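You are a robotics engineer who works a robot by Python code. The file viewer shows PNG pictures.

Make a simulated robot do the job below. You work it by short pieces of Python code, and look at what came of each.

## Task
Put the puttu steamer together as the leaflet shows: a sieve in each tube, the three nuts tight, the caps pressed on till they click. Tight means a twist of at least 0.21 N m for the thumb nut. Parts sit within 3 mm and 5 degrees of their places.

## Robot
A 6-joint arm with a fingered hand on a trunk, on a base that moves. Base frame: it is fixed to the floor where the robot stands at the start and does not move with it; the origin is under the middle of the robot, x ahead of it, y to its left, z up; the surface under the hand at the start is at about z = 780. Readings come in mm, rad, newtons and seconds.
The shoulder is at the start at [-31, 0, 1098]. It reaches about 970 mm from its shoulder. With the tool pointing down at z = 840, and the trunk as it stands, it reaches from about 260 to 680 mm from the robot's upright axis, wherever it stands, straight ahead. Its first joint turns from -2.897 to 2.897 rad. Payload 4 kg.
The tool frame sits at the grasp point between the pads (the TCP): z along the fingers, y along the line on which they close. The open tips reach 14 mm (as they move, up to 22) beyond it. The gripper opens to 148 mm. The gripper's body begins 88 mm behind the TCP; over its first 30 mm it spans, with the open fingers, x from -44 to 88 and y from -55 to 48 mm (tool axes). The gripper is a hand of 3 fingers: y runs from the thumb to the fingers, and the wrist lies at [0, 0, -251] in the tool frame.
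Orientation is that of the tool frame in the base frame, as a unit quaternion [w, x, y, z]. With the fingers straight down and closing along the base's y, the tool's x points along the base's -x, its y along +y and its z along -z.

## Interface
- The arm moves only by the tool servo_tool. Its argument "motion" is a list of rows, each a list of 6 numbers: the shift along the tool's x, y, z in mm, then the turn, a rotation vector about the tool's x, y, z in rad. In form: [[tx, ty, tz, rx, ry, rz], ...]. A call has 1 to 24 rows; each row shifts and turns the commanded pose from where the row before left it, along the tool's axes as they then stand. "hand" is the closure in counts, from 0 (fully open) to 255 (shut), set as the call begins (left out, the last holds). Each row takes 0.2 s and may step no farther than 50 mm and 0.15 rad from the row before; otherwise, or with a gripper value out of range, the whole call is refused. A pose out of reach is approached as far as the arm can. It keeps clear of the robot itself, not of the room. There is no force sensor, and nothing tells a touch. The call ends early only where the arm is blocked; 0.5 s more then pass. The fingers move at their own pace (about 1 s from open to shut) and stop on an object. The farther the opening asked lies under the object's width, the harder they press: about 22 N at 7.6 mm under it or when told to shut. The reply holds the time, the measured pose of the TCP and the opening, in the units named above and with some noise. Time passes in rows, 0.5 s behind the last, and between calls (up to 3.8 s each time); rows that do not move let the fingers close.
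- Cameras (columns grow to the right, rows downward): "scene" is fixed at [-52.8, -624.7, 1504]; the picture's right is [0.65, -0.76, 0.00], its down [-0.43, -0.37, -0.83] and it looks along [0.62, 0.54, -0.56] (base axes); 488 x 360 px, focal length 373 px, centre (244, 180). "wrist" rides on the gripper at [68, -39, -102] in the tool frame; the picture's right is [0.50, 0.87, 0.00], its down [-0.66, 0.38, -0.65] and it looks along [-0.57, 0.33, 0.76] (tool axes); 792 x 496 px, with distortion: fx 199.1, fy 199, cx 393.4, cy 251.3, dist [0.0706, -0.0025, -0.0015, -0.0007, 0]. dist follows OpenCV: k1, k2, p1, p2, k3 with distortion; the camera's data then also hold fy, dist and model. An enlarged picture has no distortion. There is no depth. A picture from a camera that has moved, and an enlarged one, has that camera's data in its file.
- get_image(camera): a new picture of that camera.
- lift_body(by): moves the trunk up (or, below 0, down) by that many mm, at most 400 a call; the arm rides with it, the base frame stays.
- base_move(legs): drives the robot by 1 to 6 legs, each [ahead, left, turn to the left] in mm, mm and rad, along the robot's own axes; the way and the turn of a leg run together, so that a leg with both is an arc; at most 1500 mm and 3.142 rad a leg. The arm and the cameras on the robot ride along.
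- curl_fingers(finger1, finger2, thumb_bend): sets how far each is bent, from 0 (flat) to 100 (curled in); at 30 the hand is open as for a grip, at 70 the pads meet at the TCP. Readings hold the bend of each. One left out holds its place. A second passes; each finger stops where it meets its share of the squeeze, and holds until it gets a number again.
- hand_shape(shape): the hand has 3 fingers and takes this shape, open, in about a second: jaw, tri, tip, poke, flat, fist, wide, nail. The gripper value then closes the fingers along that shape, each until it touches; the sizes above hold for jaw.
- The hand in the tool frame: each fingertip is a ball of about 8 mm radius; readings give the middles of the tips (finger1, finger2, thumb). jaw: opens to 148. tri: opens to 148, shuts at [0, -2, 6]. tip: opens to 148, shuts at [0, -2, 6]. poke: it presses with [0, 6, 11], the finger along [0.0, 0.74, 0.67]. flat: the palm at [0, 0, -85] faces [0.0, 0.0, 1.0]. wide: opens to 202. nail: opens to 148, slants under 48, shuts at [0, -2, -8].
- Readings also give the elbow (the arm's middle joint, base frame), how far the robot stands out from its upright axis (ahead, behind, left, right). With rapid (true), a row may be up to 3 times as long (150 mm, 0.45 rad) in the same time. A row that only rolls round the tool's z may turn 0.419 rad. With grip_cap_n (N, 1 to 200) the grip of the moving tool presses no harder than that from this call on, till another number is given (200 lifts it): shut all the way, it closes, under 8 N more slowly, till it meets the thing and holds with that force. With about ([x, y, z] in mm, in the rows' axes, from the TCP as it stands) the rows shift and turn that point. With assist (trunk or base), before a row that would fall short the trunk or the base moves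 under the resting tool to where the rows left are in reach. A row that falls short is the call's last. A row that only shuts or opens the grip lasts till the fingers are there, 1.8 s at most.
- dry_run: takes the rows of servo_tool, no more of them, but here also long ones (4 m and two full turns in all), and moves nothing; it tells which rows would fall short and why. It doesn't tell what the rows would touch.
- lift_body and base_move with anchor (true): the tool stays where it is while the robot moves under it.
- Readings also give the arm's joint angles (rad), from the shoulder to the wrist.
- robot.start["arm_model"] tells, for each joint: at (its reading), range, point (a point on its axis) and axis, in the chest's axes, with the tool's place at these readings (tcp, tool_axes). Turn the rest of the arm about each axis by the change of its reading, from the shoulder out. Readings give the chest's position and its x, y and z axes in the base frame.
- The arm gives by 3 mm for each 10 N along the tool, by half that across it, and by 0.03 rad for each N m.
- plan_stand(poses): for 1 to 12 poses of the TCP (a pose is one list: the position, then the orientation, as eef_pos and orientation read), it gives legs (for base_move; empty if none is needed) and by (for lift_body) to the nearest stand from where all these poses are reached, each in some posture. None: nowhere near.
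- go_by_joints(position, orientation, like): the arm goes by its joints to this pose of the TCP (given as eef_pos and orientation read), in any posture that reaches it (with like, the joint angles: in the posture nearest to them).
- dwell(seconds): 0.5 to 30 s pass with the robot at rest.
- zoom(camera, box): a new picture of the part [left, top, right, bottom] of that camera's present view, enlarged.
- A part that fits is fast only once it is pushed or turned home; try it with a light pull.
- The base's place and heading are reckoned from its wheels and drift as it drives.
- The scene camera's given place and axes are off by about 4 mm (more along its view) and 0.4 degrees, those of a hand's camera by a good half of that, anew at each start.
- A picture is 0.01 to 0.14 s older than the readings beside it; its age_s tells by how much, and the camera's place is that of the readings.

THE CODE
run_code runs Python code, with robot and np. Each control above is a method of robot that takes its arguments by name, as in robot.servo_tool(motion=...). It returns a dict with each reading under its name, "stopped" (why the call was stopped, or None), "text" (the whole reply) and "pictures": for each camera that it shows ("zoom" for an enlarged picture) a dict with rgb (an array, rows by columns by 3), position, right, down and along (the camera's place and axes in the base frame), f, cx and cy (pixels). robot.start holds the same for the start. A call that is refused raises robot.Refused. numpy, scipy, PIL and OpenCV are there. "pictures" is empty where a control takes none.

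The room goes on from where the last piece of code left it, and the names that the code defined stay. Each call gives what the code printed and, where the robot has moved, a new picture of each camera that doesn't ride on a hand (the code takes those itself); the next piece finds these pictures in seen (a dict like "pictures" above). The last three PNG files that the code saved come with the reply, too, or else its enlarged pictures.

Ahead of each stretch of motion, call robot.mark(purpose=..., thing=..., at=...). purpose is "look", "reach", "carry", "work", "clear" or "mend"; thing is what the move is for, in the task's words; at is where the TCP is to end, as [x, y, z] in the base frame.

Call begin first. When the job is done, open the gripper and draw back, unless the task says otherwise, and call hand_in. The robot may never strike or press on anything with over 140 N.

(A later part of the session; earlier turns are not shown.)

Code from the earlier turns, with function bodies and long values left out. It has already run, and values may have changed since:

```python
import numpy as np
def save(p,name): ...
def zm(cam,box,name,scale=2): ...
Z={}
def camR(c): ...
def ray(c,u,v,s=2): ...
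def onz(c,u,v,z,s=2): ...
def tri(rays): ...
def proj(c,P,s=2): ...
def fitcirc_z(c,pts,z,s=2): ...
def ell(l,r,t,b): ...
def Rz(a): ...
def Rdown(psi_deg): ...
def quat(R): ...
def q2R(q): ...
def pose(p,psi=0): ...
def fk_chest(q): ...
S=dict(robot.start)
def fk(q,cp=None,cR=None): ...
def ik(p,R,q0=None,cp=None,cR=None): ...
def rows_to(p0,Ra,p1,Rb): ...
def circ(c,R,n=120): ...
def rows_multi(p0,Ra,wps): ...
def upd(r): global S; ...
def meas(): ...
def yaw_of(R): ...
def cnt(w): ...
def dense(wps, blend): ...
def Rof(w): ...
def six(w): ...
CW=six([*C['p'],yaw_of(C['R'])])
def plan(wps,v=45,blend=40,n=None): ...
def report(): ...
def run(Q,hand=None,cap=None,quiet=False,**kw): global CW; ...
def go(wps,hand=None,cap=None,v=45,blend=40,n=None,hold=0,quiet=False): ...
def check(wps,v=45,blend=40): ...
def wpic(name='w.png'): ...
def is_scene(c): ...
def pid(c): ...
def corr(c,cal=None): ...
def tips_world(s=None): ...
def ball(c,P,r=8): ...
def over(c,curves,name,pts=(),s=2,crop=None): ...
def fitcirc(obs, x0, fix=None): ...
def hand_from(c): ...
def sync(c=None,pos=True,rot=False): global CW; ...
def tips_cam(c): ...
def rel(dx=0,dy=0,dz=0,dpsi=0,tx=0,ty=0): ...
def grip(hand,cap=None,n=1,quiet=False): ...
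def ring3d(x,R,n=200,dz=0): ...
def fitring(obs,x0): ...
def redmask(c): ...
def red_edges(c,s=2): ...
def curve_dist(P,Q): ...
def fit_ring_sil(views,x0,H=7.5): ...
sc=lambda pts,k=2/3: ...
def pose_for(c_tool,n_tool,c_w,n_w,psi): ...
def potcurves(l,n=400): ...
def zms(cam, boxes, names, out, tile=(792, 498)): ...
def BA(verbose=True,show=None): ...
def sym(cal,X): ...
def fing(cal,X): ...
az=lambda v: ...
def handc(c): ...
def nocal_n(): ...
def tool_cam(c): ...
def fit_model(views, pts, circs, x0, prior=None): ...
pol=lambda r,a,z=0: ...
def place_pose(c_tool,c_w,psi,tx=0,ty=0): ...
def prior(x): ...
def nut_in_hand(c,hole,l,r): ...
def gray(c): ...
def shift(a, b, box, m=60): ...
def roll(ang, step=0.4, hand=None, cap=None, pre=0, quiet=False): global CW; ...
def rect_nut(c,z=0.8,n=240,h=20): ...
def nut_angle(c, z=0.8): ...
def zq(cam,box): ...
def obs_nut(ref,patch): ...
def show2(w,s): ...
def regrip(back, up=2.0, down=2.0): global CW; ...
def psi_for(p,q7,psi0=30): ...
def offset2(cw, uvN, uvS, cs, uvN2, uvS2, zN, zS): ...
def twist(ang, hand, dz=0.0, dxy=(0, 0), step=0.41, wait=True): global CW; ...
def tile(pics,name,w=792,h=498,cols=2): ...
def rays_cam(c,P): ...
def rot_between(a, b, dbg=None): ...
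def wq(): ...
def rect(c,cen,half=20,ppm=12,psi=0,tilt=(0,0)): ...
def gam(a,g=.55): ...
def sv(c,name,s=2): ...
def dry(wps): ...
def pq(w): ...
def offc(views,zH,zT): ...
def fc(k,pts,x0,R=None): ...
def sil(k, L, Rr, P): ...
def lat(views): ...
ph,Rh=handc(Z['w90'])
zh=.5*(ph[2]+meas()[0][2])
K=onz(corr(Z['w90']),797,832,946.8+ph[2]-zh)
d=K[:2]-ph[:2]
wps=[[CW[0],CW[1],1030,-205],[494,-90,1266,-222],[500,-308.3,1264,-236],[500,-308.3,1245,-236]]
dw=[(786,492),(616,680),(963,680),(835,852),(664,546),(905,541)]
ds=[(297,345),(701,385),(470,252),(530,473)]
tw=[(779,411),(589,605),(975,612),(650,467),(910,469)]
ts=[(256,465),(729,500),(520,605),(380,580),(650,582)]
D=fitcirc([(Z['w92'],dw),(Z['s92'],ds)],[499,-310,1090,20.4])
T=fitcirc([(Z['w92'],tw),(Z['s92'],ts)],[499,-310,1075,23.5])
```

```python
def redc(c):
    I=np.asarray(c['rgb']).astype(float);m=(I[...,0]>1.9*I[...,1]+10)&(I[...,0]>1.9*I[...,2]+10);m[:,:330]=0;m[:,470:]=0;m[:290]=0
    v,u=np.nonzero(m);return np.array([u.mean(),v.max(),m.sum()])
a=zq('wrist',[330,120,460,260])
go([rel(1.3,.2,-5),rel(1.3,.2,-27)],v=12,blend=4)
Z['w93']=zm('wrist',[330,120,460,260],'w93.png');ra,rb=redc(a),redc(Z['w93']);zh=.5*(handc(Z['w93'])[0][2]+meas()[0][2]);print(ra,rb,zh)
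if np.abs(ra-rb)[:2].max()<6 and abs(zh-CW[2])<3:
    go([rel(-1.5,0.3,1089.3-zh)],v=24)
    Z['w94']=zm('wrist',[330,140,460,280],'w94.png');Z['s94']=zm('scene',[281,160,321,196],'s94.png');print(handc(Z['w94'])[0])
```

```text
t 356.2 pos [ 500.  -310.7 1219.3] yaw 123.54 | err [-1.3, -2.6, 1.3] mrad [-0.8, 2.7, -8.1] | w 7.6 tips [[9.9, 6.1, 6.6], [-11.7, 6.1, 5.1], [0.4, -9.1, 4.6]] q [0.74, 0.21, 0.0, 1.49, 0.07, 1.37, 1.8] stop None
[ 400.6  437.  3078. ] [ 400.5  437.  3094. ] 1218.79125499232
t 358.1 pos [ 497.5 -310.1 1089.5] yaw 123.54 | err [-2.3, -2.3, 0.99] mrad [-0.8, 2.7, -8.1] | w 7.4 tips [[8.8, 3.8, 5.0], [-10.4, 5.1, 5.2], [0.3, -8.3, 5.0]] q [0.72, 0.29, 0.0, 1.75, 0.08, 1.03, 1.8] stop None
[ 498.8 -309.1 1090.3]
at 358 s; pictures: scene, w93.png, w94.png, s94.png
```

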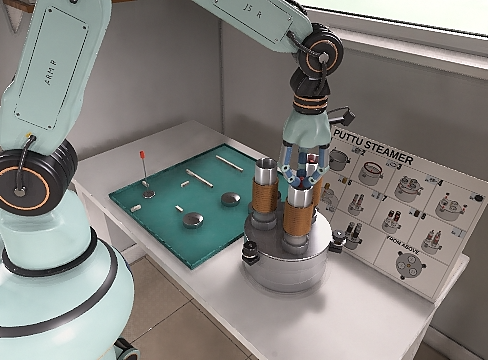

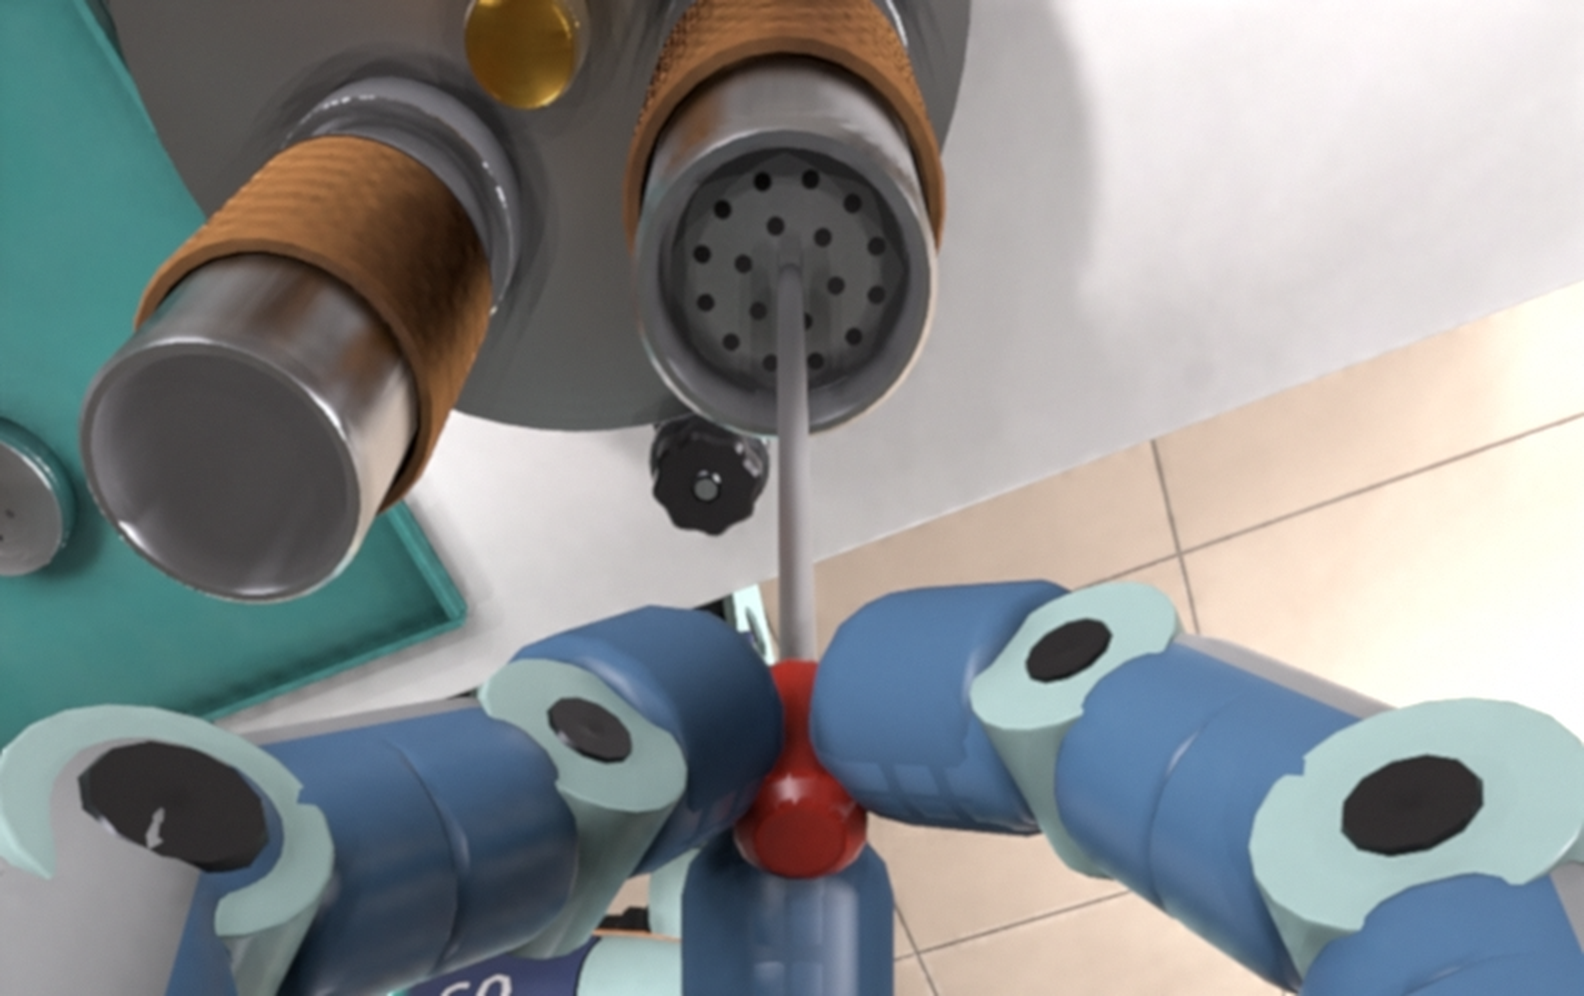

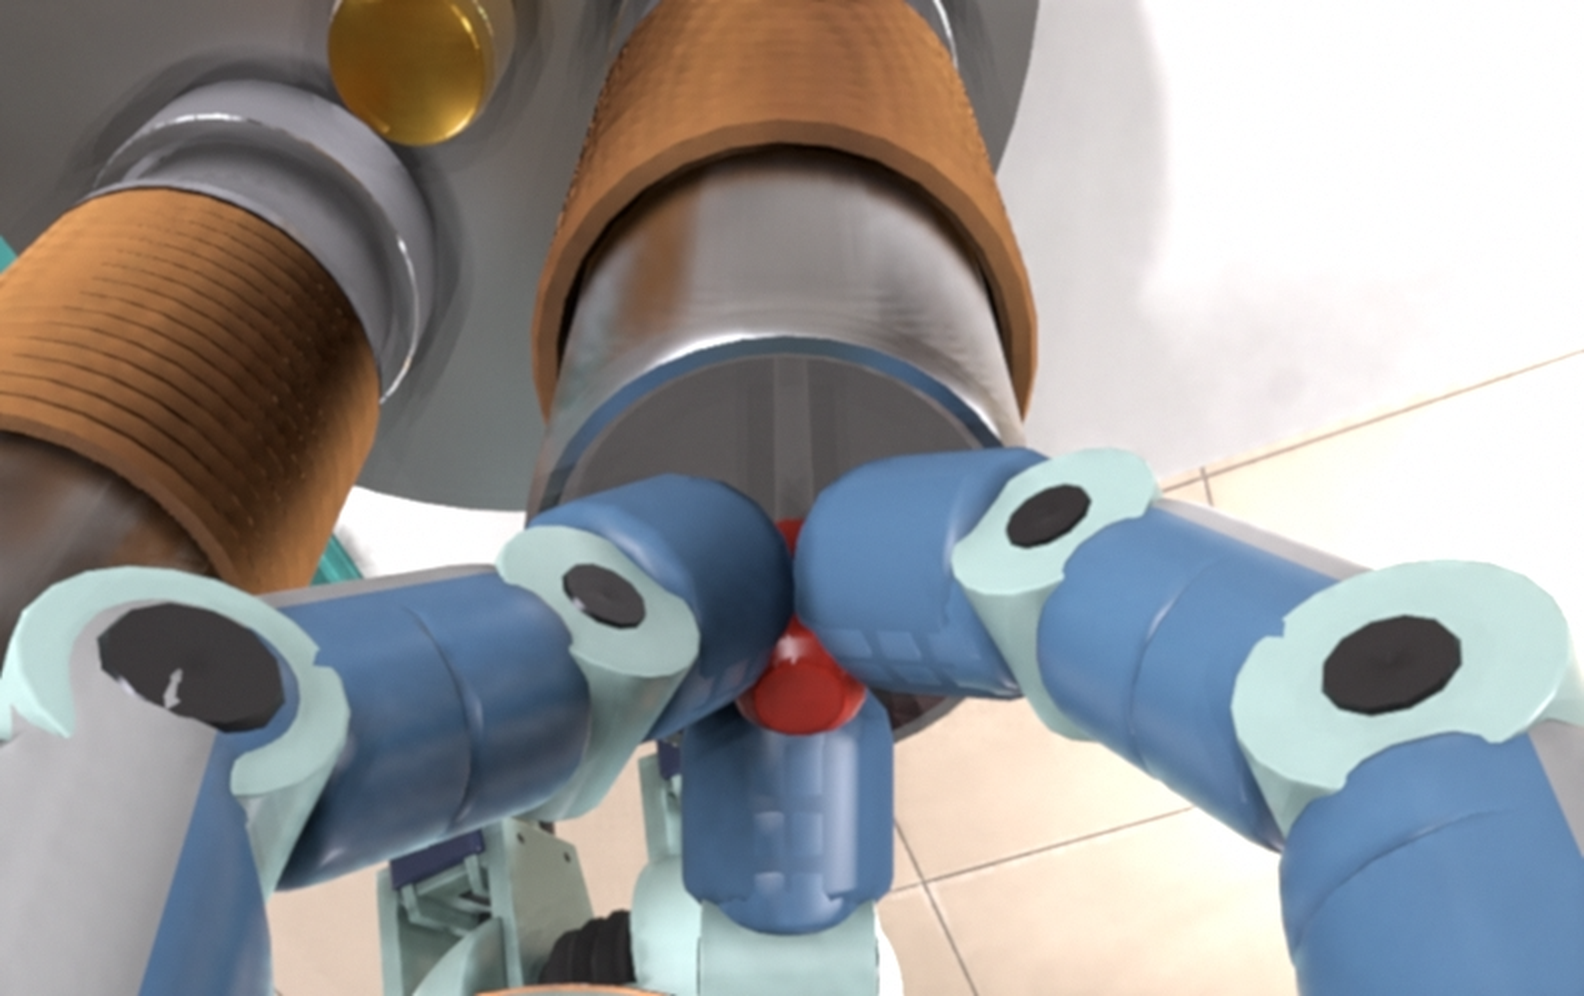

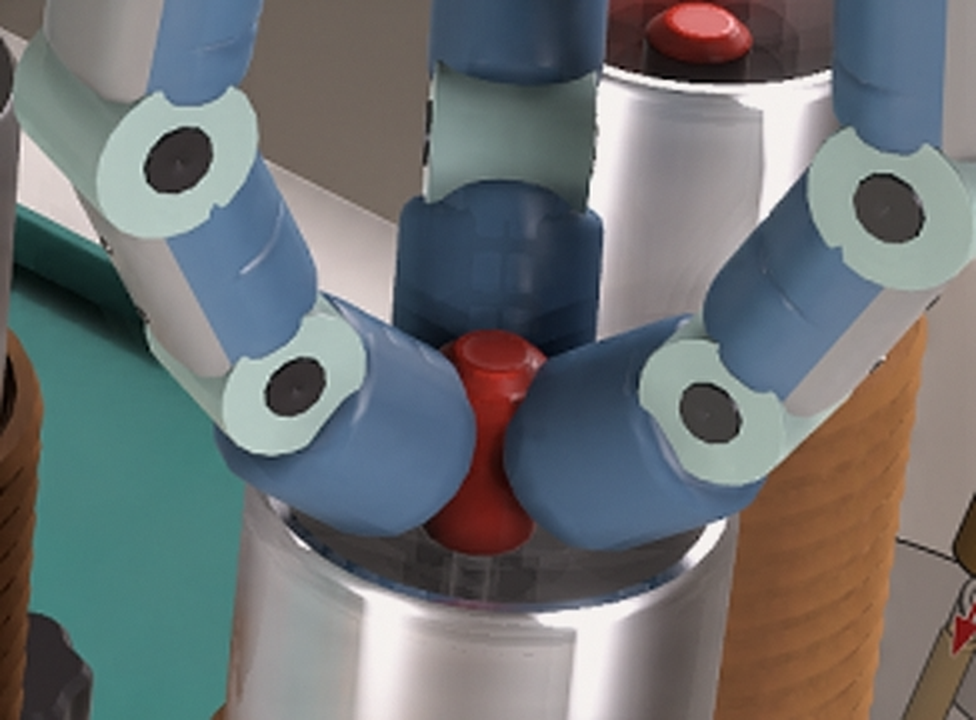

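```python
robot.mark(purpose='clear',thing='sieve',at=[499,-310,1115])
grip(cnt(17),cap=200)
Z['w95']=zq('wrist',[330,140,460,280]);sv(Z['w95'],'w95.png')
robot.mark(purpose='reach',thing='sieve',at=[490.7,240.3,946])
wps=[rel(0,0,32),[494,-90,1115,-220],[487.5,241.3,1020,-198],[487.5,241.3,975,-198]]
check(wps,blend=15);go(wps,blend=15)
Z['w96']=zm('wrist',[330,90,460,240],'w96.png');print(handc(Z['w96'])[0]);Z['s96']=zm('scene',[250,145,330,200],'s96.png')
```

```text
t 359.5 pos [ 497.6 -310.3 1089.7] yaw 123.54 | err [-2.2, -2.5, 1.19] mrad [-0.8, 2.7, -8.1] | w 16.1 tips [[14.5, 8.5, 6.7], [-14.0, 8.1, 5.7], [0.5, -15.4, 6.2]] q [0.72, 0.29, 0.0, 1.75, 0.08, 1.03, 1.8] stop None
16 rows
every row is in reach
t 363.1 pos [491.4 240.5 976.2] yaw 161.24 | err [3.9, -0.8, 1.2] mrad [-1.7, 2.3, -13.2] | w 15.8 tips [[14.5, 8.5, 6.7], [-14.0, 8.1, 5.7], [0.5, -15.4, 6.2]] q [-0.59, 0.36, 0.0, 2.04, -0.09, 0.67, 2.55] stop None
[492.5 241.  977. ]
at 363 s; pictures: scene, w95.png, w96.png, s96.png
```

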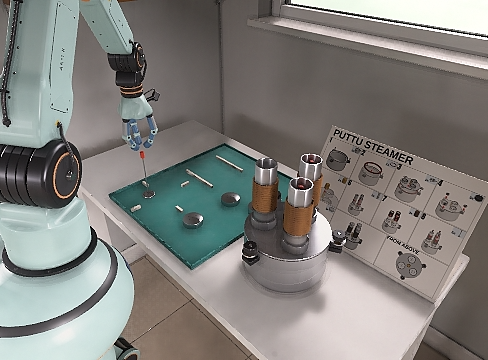

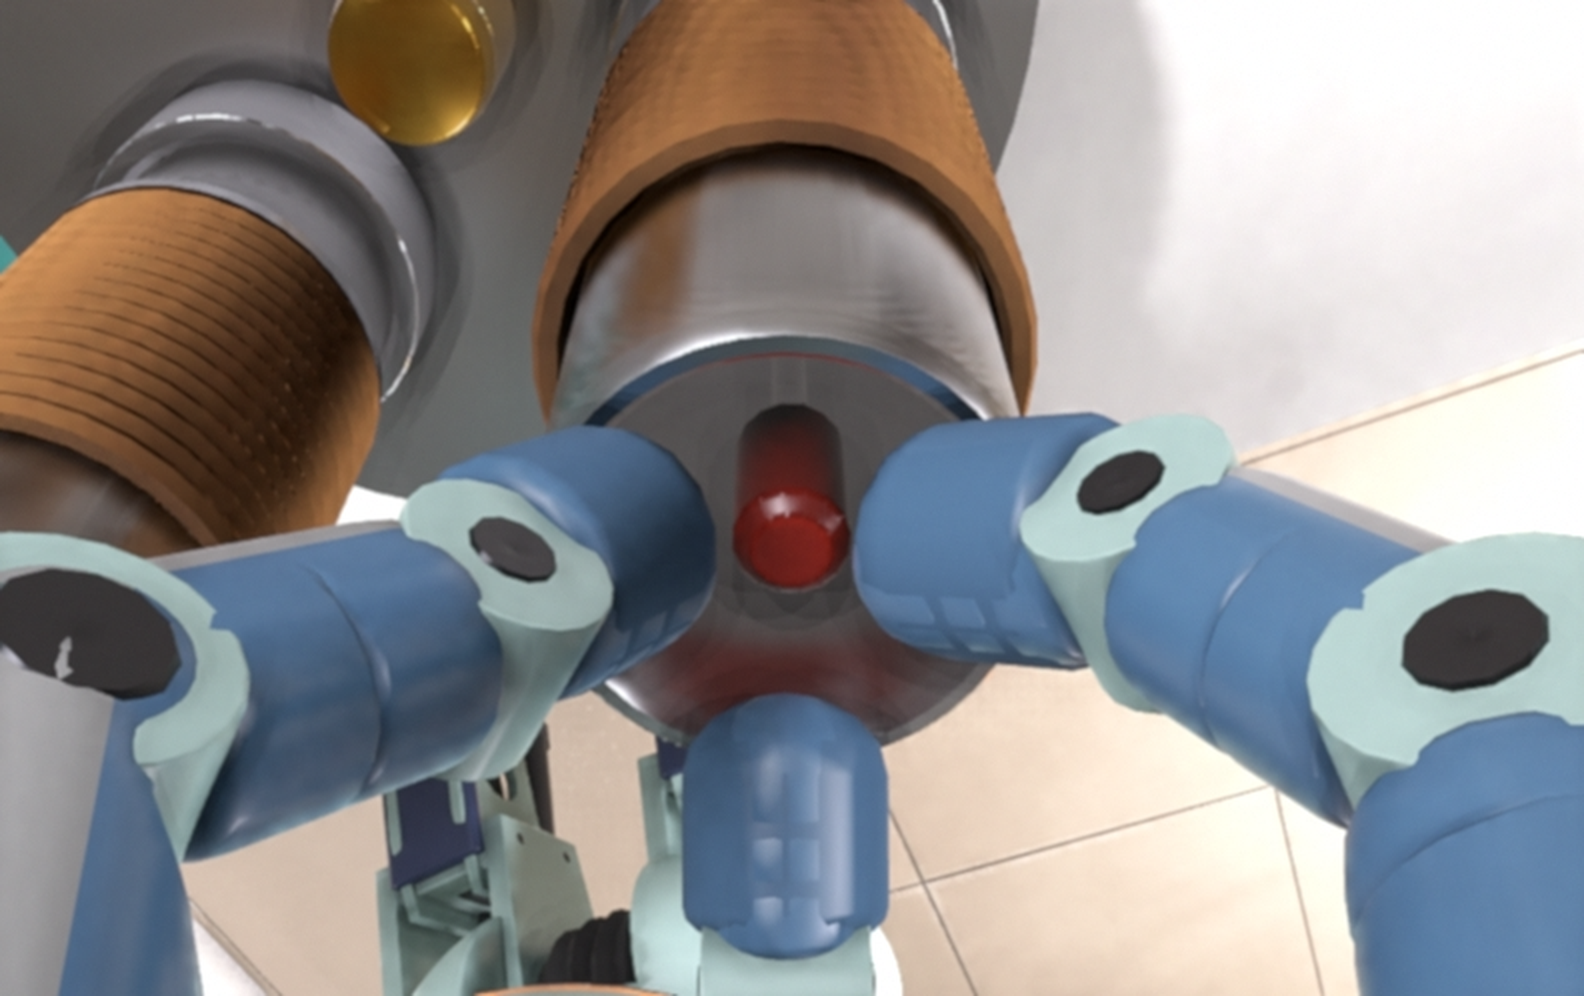

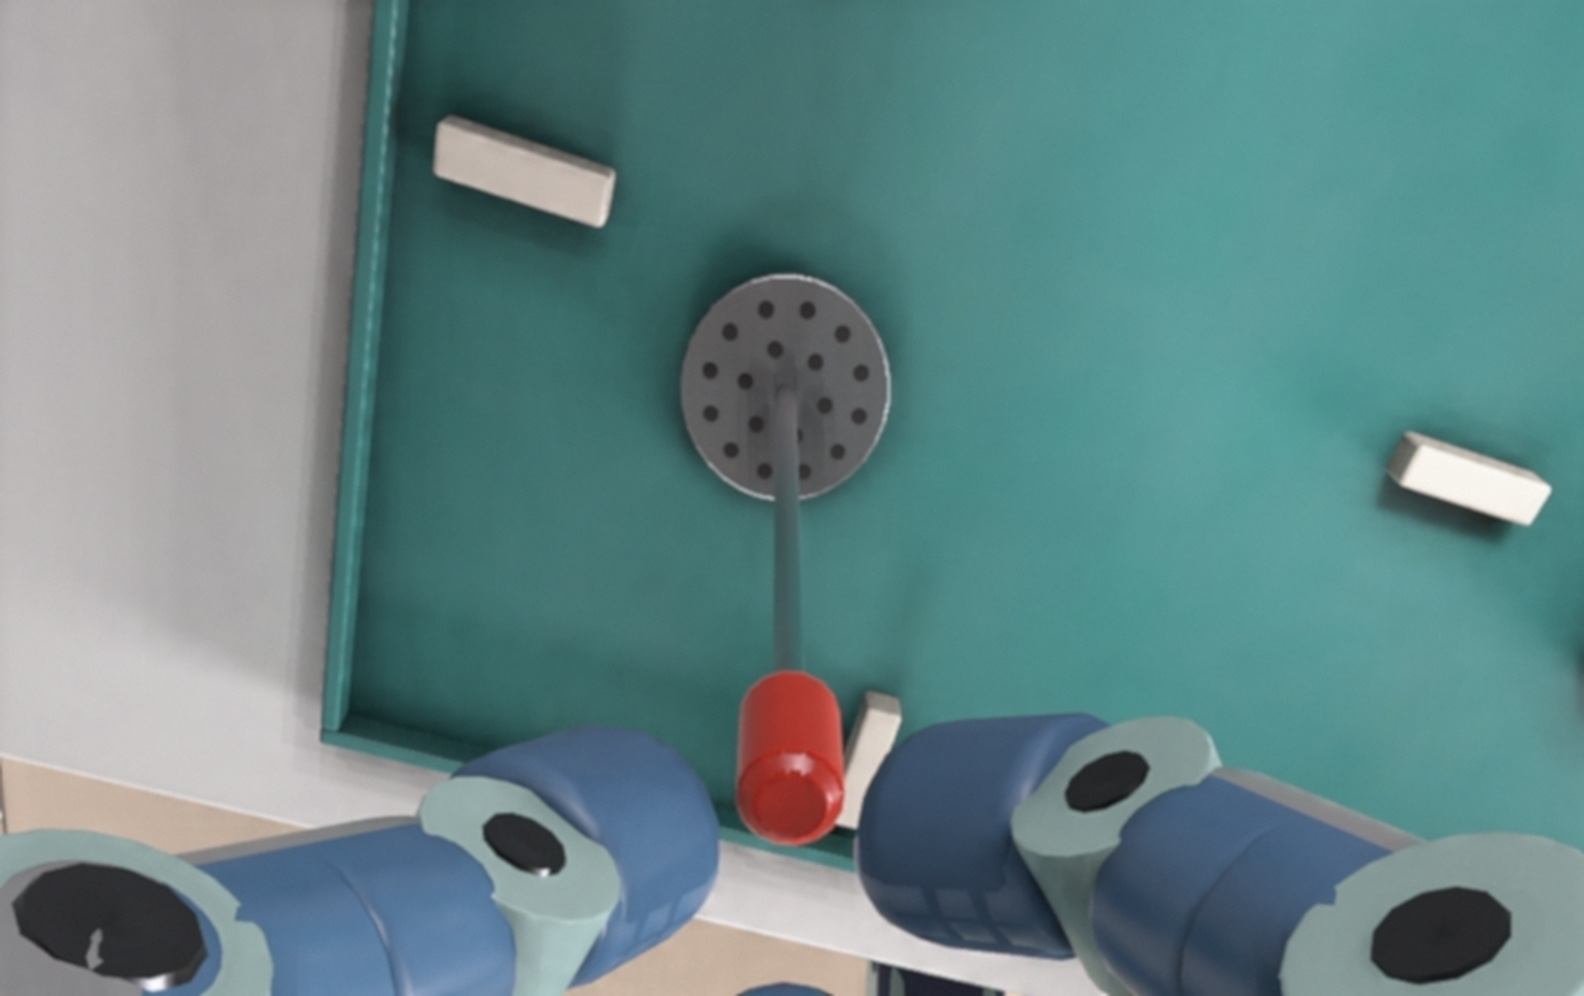

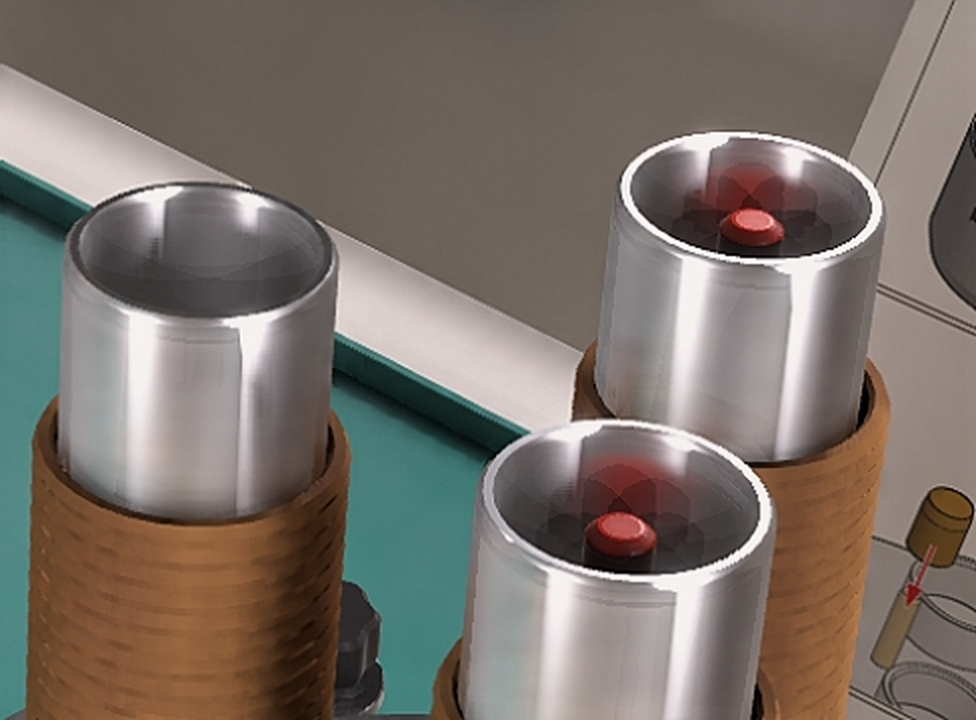

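```python
ph,Rh=handc(Z['w96']);zh=.5*(ph[2]+meas()[0][2])
K=onz(corr(Z['w96']),791,806,946.8+ph[2]-zh);d=K[:2]-ph[:2];print(K,d)
go([rel(d[0],d[1],-8),rel(d[0],d[1],946.5-zh)],v=16,blend=6,hand=cnt(26),quiet=True)
grip(255,cap=10)
Z['w97']=zq('wrist',[330,120,460,260]);r=redc(Z['w97']);print(r,handc(Z['w97'])[0])
if abs(r[1]-437)<6 and 5<S['grip_width']<11:
    robot.mark(purpose='carry',thing='sieve',at=[516,-207,1090])
    wps=[[CW[0],CW[1],1030,-198],[510,-70,1266,-220],[517.3,-205.5,1264,-230],[517.3,-205.5,1245,-230]]
    check(wps,blend=45);go(wps,blend=45,v=38)
    Z['w98']=zm('wrist',[345,90,445,190],'w98.png');Z['s98']=zm('scene',[246,141,286,177],'s98.png');print(handc(Z['w98'])[0])
else: sv(Z['w97'],'w97.png')
```

```text
[491.9 240.6 947.2] [-0.6 -0.4]
t 365.5 pos [489.7 239.1 946.8] yaw 161.24 | err [2.76, -1.78, 1.91] mrad [0.3, 2.0, -13.2] | w 7.1 tips [[9.6, 6.2, 5.7], [-9.4, 6.4, 6.2], [-0.2, -11.1, 4.9]] q [-0.59, 0.42, 0.0, 2.05, -0.1, 0.59, 2.56] stop None
[ 396.5  434.  3587. ] [490.8 241.4 946.8]
15 rows
every row is in reach
t 369.5 pos [ 517.2 -209.2 1246. ] yaw 129.59 | err [-0.1, -3.7, 1.0] mrad [3.5, 2.8, -7.2] | w 7.1 tips [[10.5, 4.8, 5.9], [-9.4, 6.4, 6.2], [-0.3, -11.2, 6.3]] q [0.53, 0.07, 0.0, 1.58, 0.05, 1.41, 1.91] stop None
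[ 517.3 -208.1 1245. ]
at 370 s; pictures: scene, w98.png, s98.png
```

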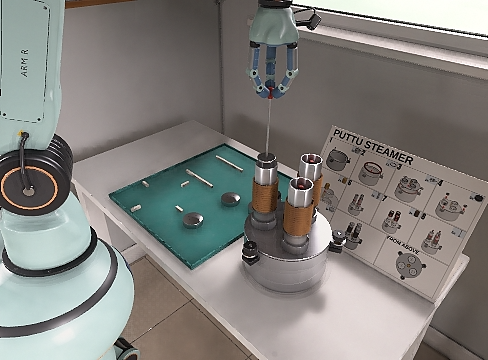

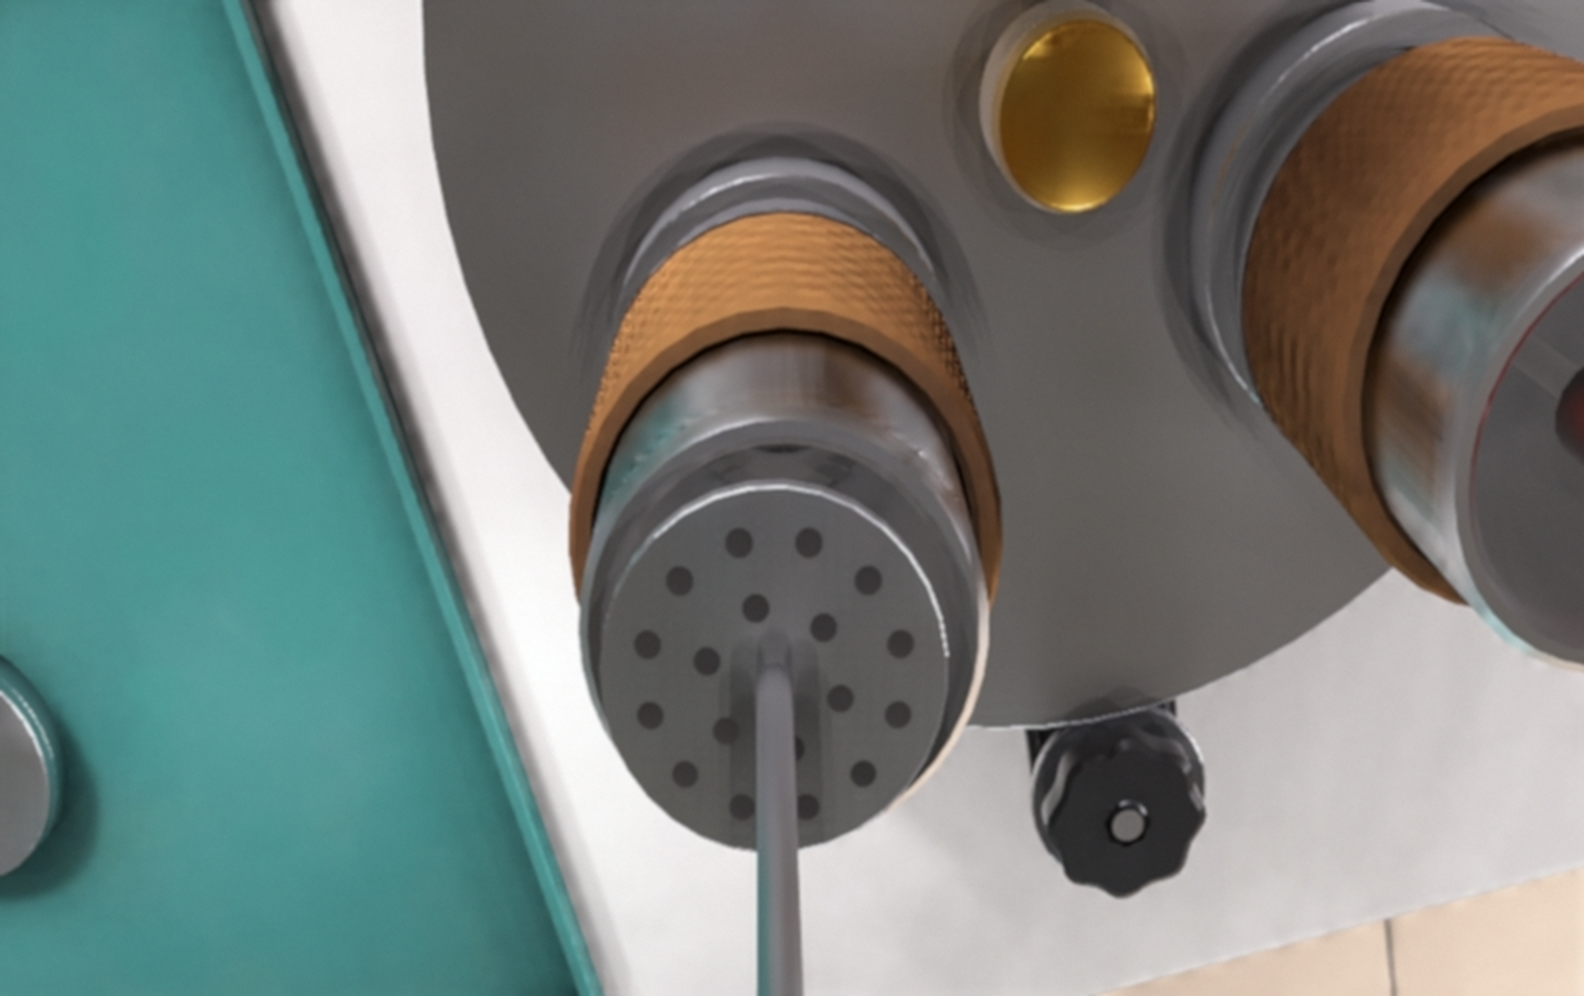

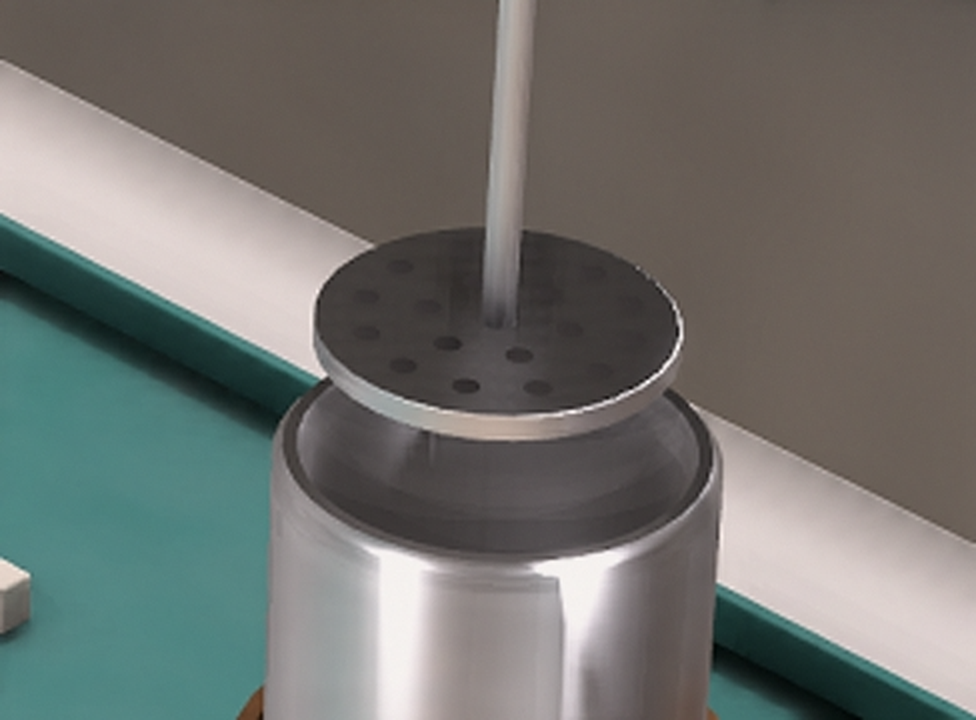

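```python
dw=[(775,484),(601,670),(948,670),(820,845),(652,537),(893,536)];ds=[(314,315),(683,330),(490,228),(510,415)]
tw=[(783,421),(591,615),(978,622),(652,480),(914,479)];ts=[(283,445),(714,465),(505,560),(380,538),(630,538)]
D=fitcirc([(Z['w98'],dw),(Z['s98'],ds)],[517,-207,1090,20.4]);T=fitcirc([(Z['w98'],tw),(Z['s98'],ts)],[517,-207,1075,23.5]);print(D,T)
mv=offc([('w98',dw,tw),('s98',ds,ts)],D[0][2],T[0][2])
```

```text
(array([ 516.9, -206.5, 1090.4,   20.1]), array([ 0.3, -0.4,  0.2, -0.3,  0. ,  0.2,  0.4, -0.4,  0.1, -0. ])) (array([ 516. , -207.5, 1075.3,   23.7]), array([ 0.4, -0.3, -0.1, -0.1, -0.1,  0.1,  0.2,  0.1,  0.2, -0.4]))
w98 held [ 517.1 -206.8 1090.4   20. ] target [ 516.4 -207.8 1075.3   23.4]
s98 held [ 516.7 -206.1 1090.4   20.1] target [ 516.  -207.3 1075.3   23.8]
move [-0.5 -1.1]
at 370 s; pictures: none, as the robot has not moved
```

```python
a=zq('wrist',[330,120,460,260])
go([rel(-.7,-1.1,-5),rel(-.7,-1.1,-27)],v=12,blend=4)
Z['w99']=zm('wrist',[330,120,460,260],'w99.png');ra,rb=redc(a),redc(Z['w99']);zh=.5*(handc(Z['w99'])[0][2]+meas()[0][2]);print(ra,rb,zh)
if np.abs(ra-rb)[:2].max()<6 and abs(zh-CW[2])<3:
    go([rel(-.3,1.0,1089.3-zh)],v=24)
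    Z['w100']=zm('wrist',[330,140,460,280],'w100.png');print(handc(Z['w100'])[0])
Z['caps']=zm('scene',[178,204,214,234],'caps.png')
```

```text
t 370.8 pos [ 516.6 -208.9 1218.9] yaw 129.59 | err [0.0, -2.3, 0.9] mrad [1.7, 3.6, -7.2] | w 7.1 tips [[10.5, 4.8, 5.9], [-9.4, 6.4, 6.2], [-0.3, -11.2, 6.3]] q [0.53, 0.08, 0.0, 1.65, 0.05, 1.33, 1.91] stop None
[ 395.1  432.  3662. ] [ 395.1  432.  3681. ] 1219.067354175238
t 372.7 pos [ 515.4 -206.3 1087.7] yaw 129.59 | err [-0.9, -0.7, -0.53] mrad [1.7, 3.6, -7.2] | w 7.1 tips [[10.5, 4.8, 5.9], [-9.9, 4.4, 6.4], [-0.3, -11.2, 6.3]] q [0.51, 0.18, 0.0, 1.91, 0.06, 0.97, 1.91] stop None
[ 516.3 -206.6 1089. ]
at 373 s; pictures: scene, w99.png, w100.png, caps.png
```

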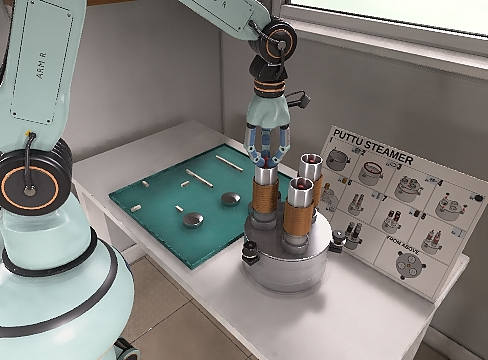

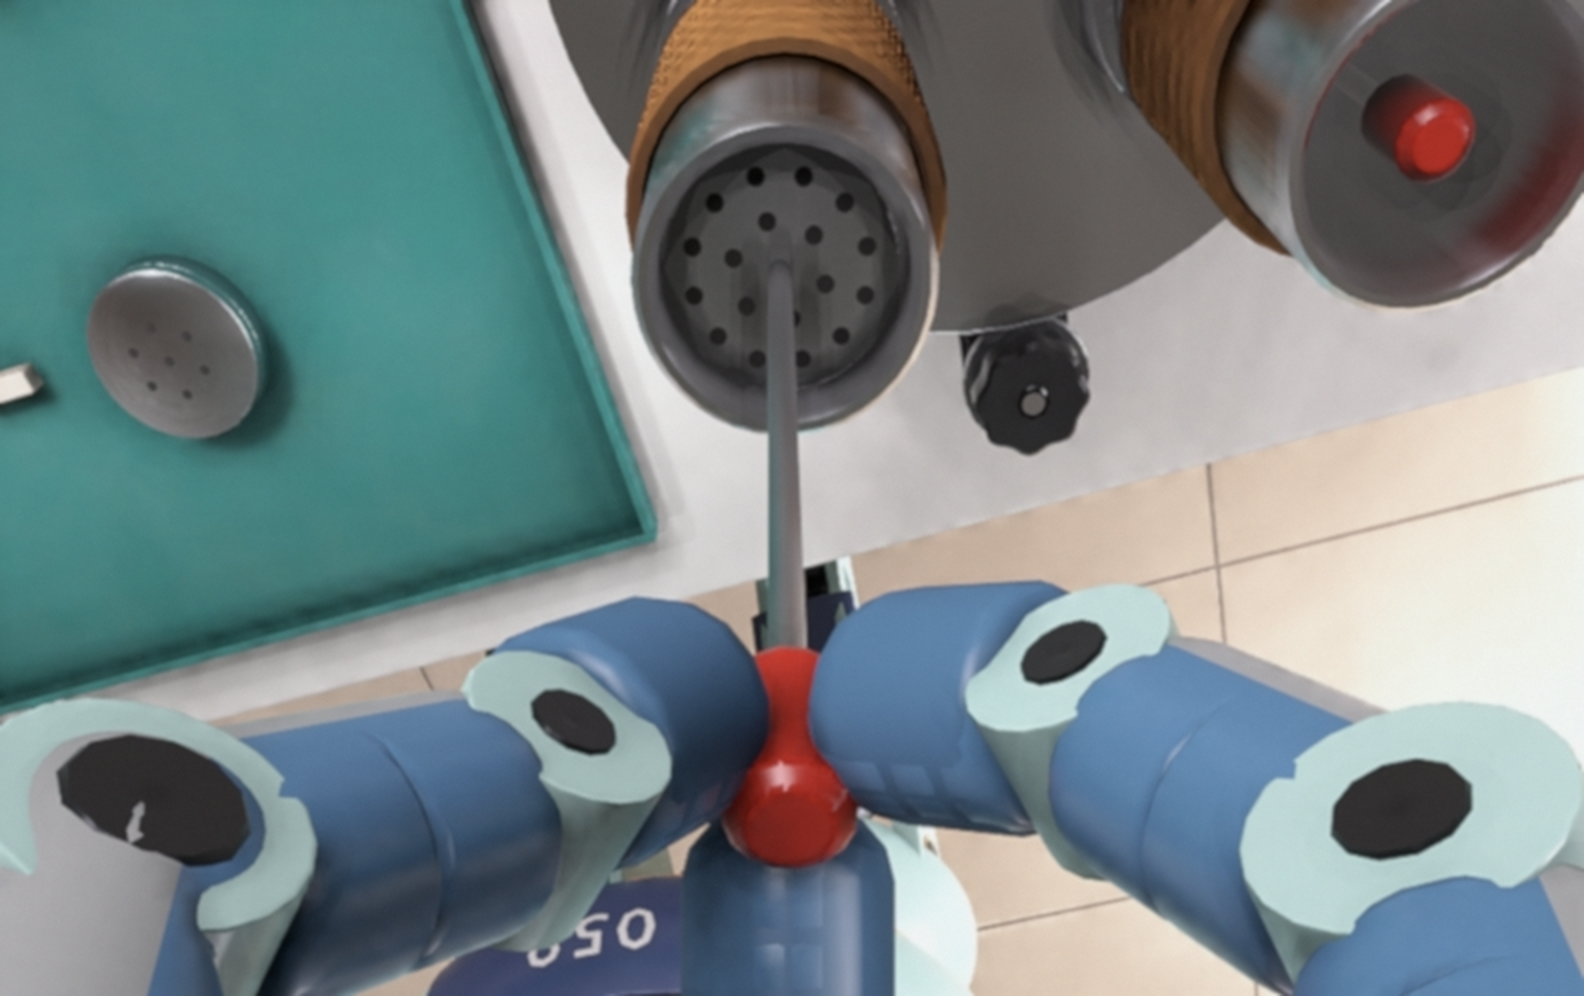

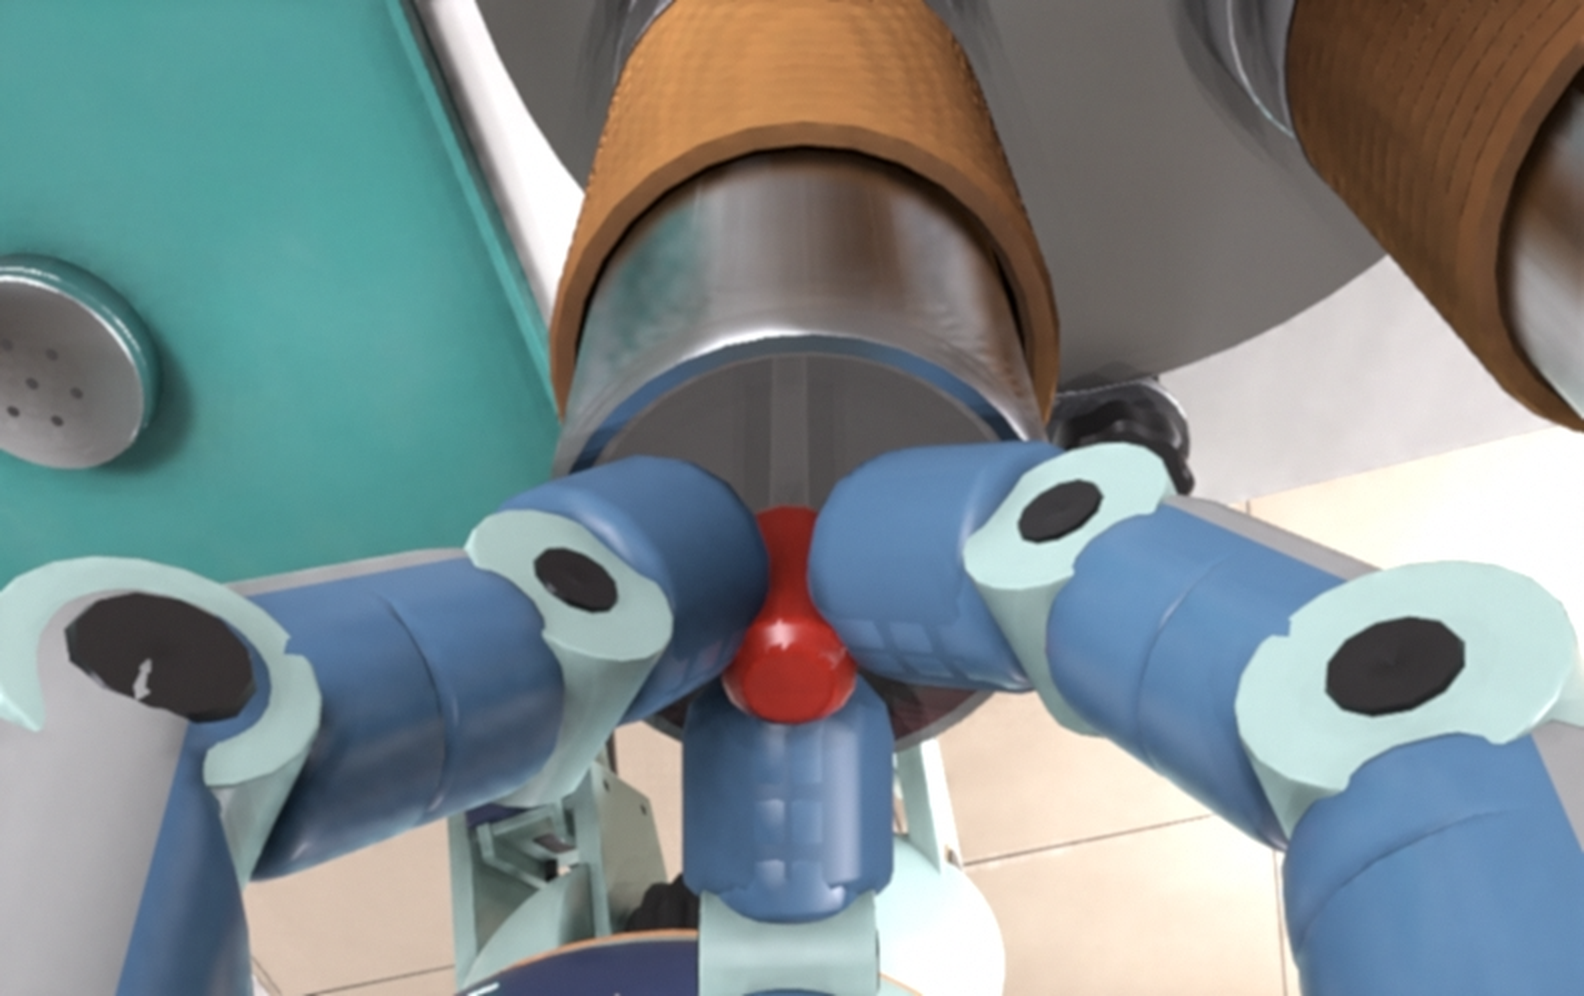

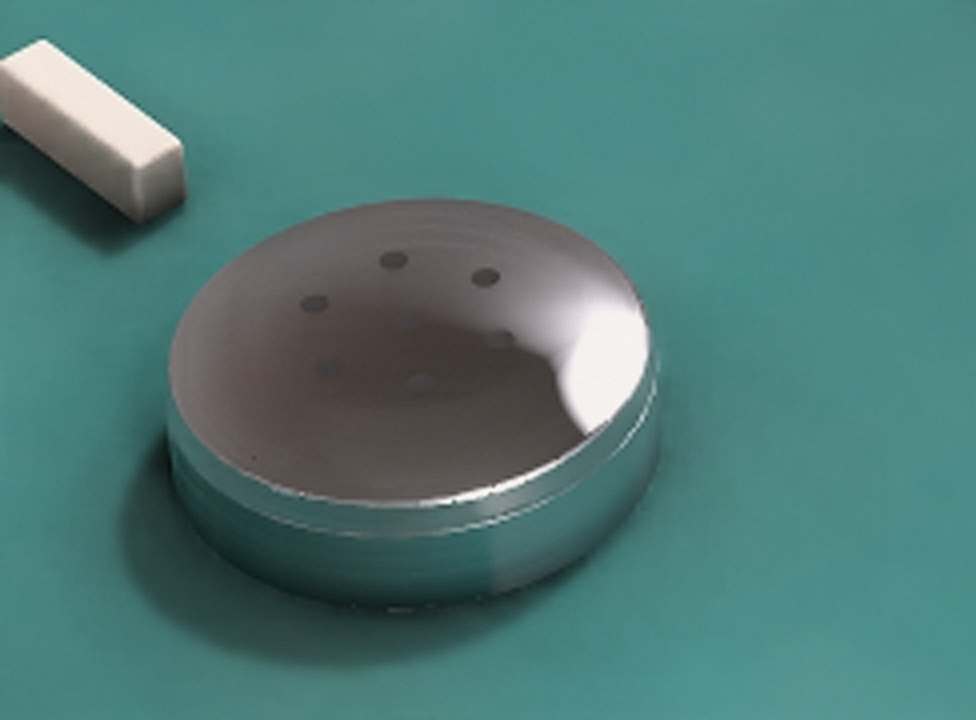

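```python
print(fc('caps',[(170,372),(650,340),(410,504),(430,199),(260,482),(560,460)],[0,0,802.2]),fc('caps',[(400,610),(250,572),(560,568),(175,470),(660,440)],[0,0,786]))
robot.mark(purpose='clear',thing='sieve',at=[516,-207,1115])
grip(cnt(17),cap=200)
Z['w101']=zq('wrist',[330,140,460,280]);sv(Z['w101'],'w101.png')
robot.mark(purpose='reach',thing='cap',at=[490.7,31,802])
wps=[rel(0,0,30),[503,-100,1105,-232],[488.5,32.3,930,-236],[488.5,32.3,828,-236]]
check(wps,blend=15);Q=plan(wps,45,15);print(np.round(Q[:4,:4]))
```

```text
(array([490.7,  30.2, 802.2,  28.9]), 0.1) (array([491.1,  30.6, 786. ,  29.4]), 0.4)
t 373.9 pos [ 515.4 -206.4 1088.1] yaw 129.59 | err [-0.9, -0.8, -0.13] mrad [3.5, 2.8, -7.2] | w 16.3 tips [[13.9, 7.7, 6.1], [-13.3, 7.1, 6.5], [0.4, -16.3, 6.1]] q [0.51, 0.18, 0.0, 1.91, 0.06, 0.97, 1.91] stop None
12 rows
every row is in reach
[[ 516. -205. 1109. -230.]
 [ 511. -167. 1113. -231.]
 [ 506. -125. 1108. -232.]
 [ 502.  -89. 1091. -232.]]
at 374 s; pictures: scene, w101.png
```

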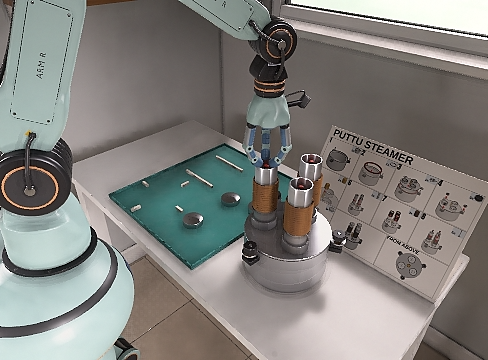

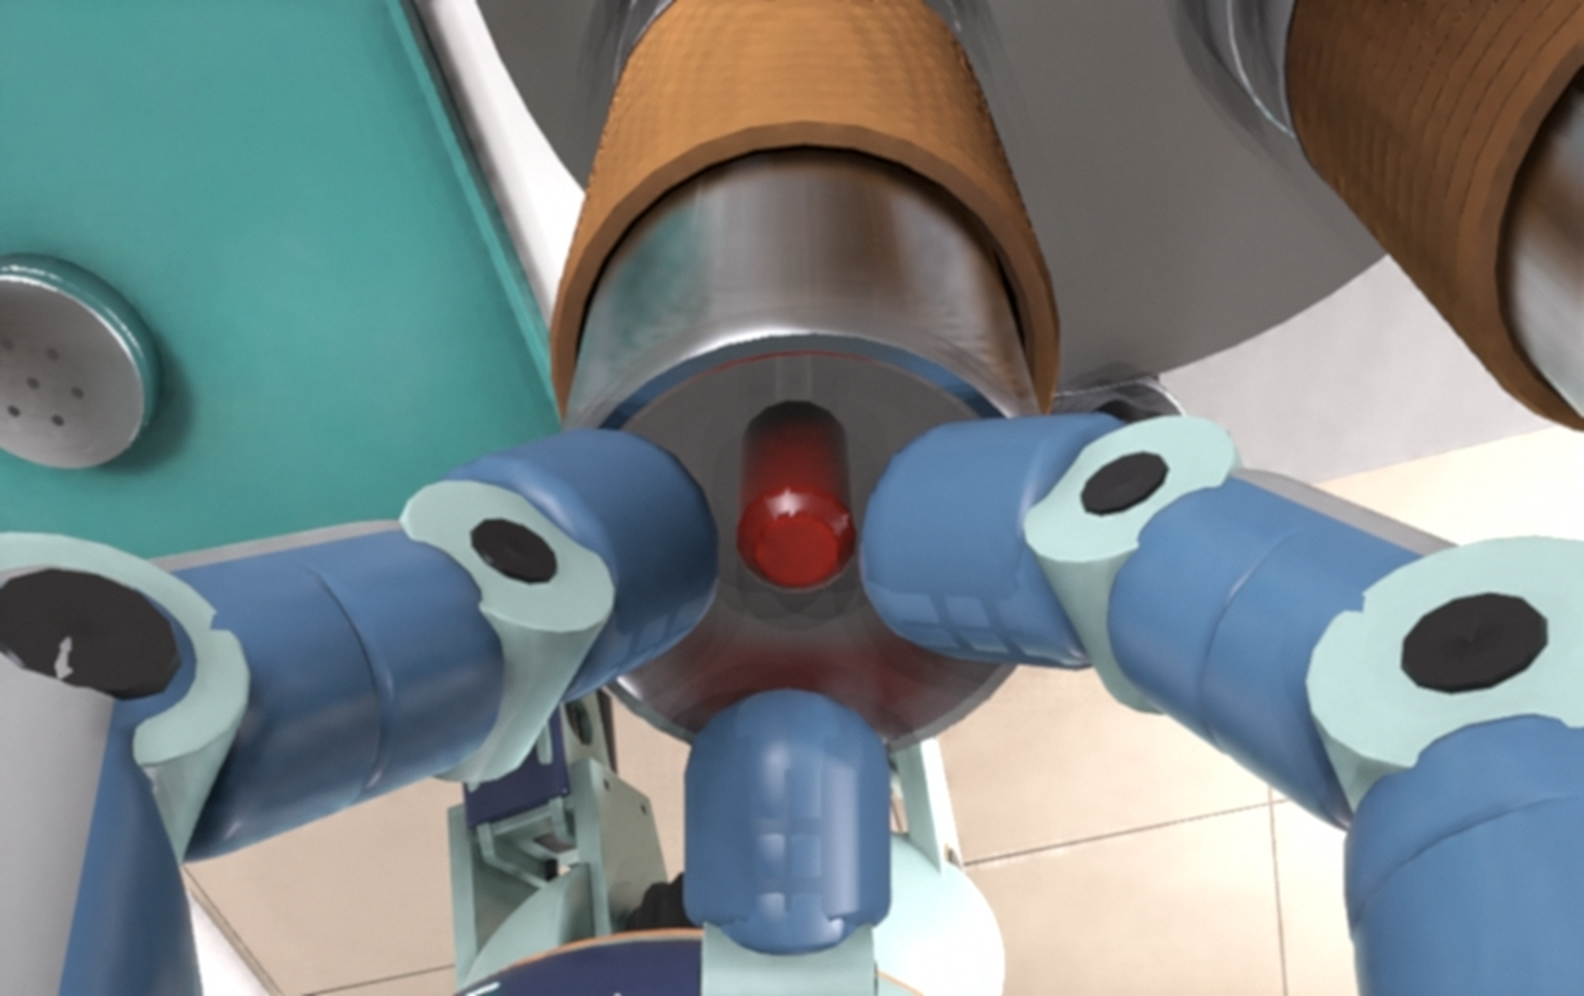

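```python
run(Q[:2],quiet=True);run(Q[2:],hand=cnt(73))
Z['w102']=zm('wrist',[290,130,500,290],'w102.png');print(handc(Z['w102'])[0])
```

```text
t 377.2 pos [490.2  30.6 828.5] yaw 123.38 | err [1.7, -1.7, 0.5] mrad [-2.6, 3.6, -10.8] | w 72.5 tips [[38.0, 21.8, 6.0], [-37.5, 21.8, 6.1], [0.2, -44.2, 6.3]] q [-0.08, 0.6, 0.0, 2.27, -0.05, 0.17, 2.69] stop None
[491.2  31.9 828.4]
at 377 s; pictures: scene, w102.png
```

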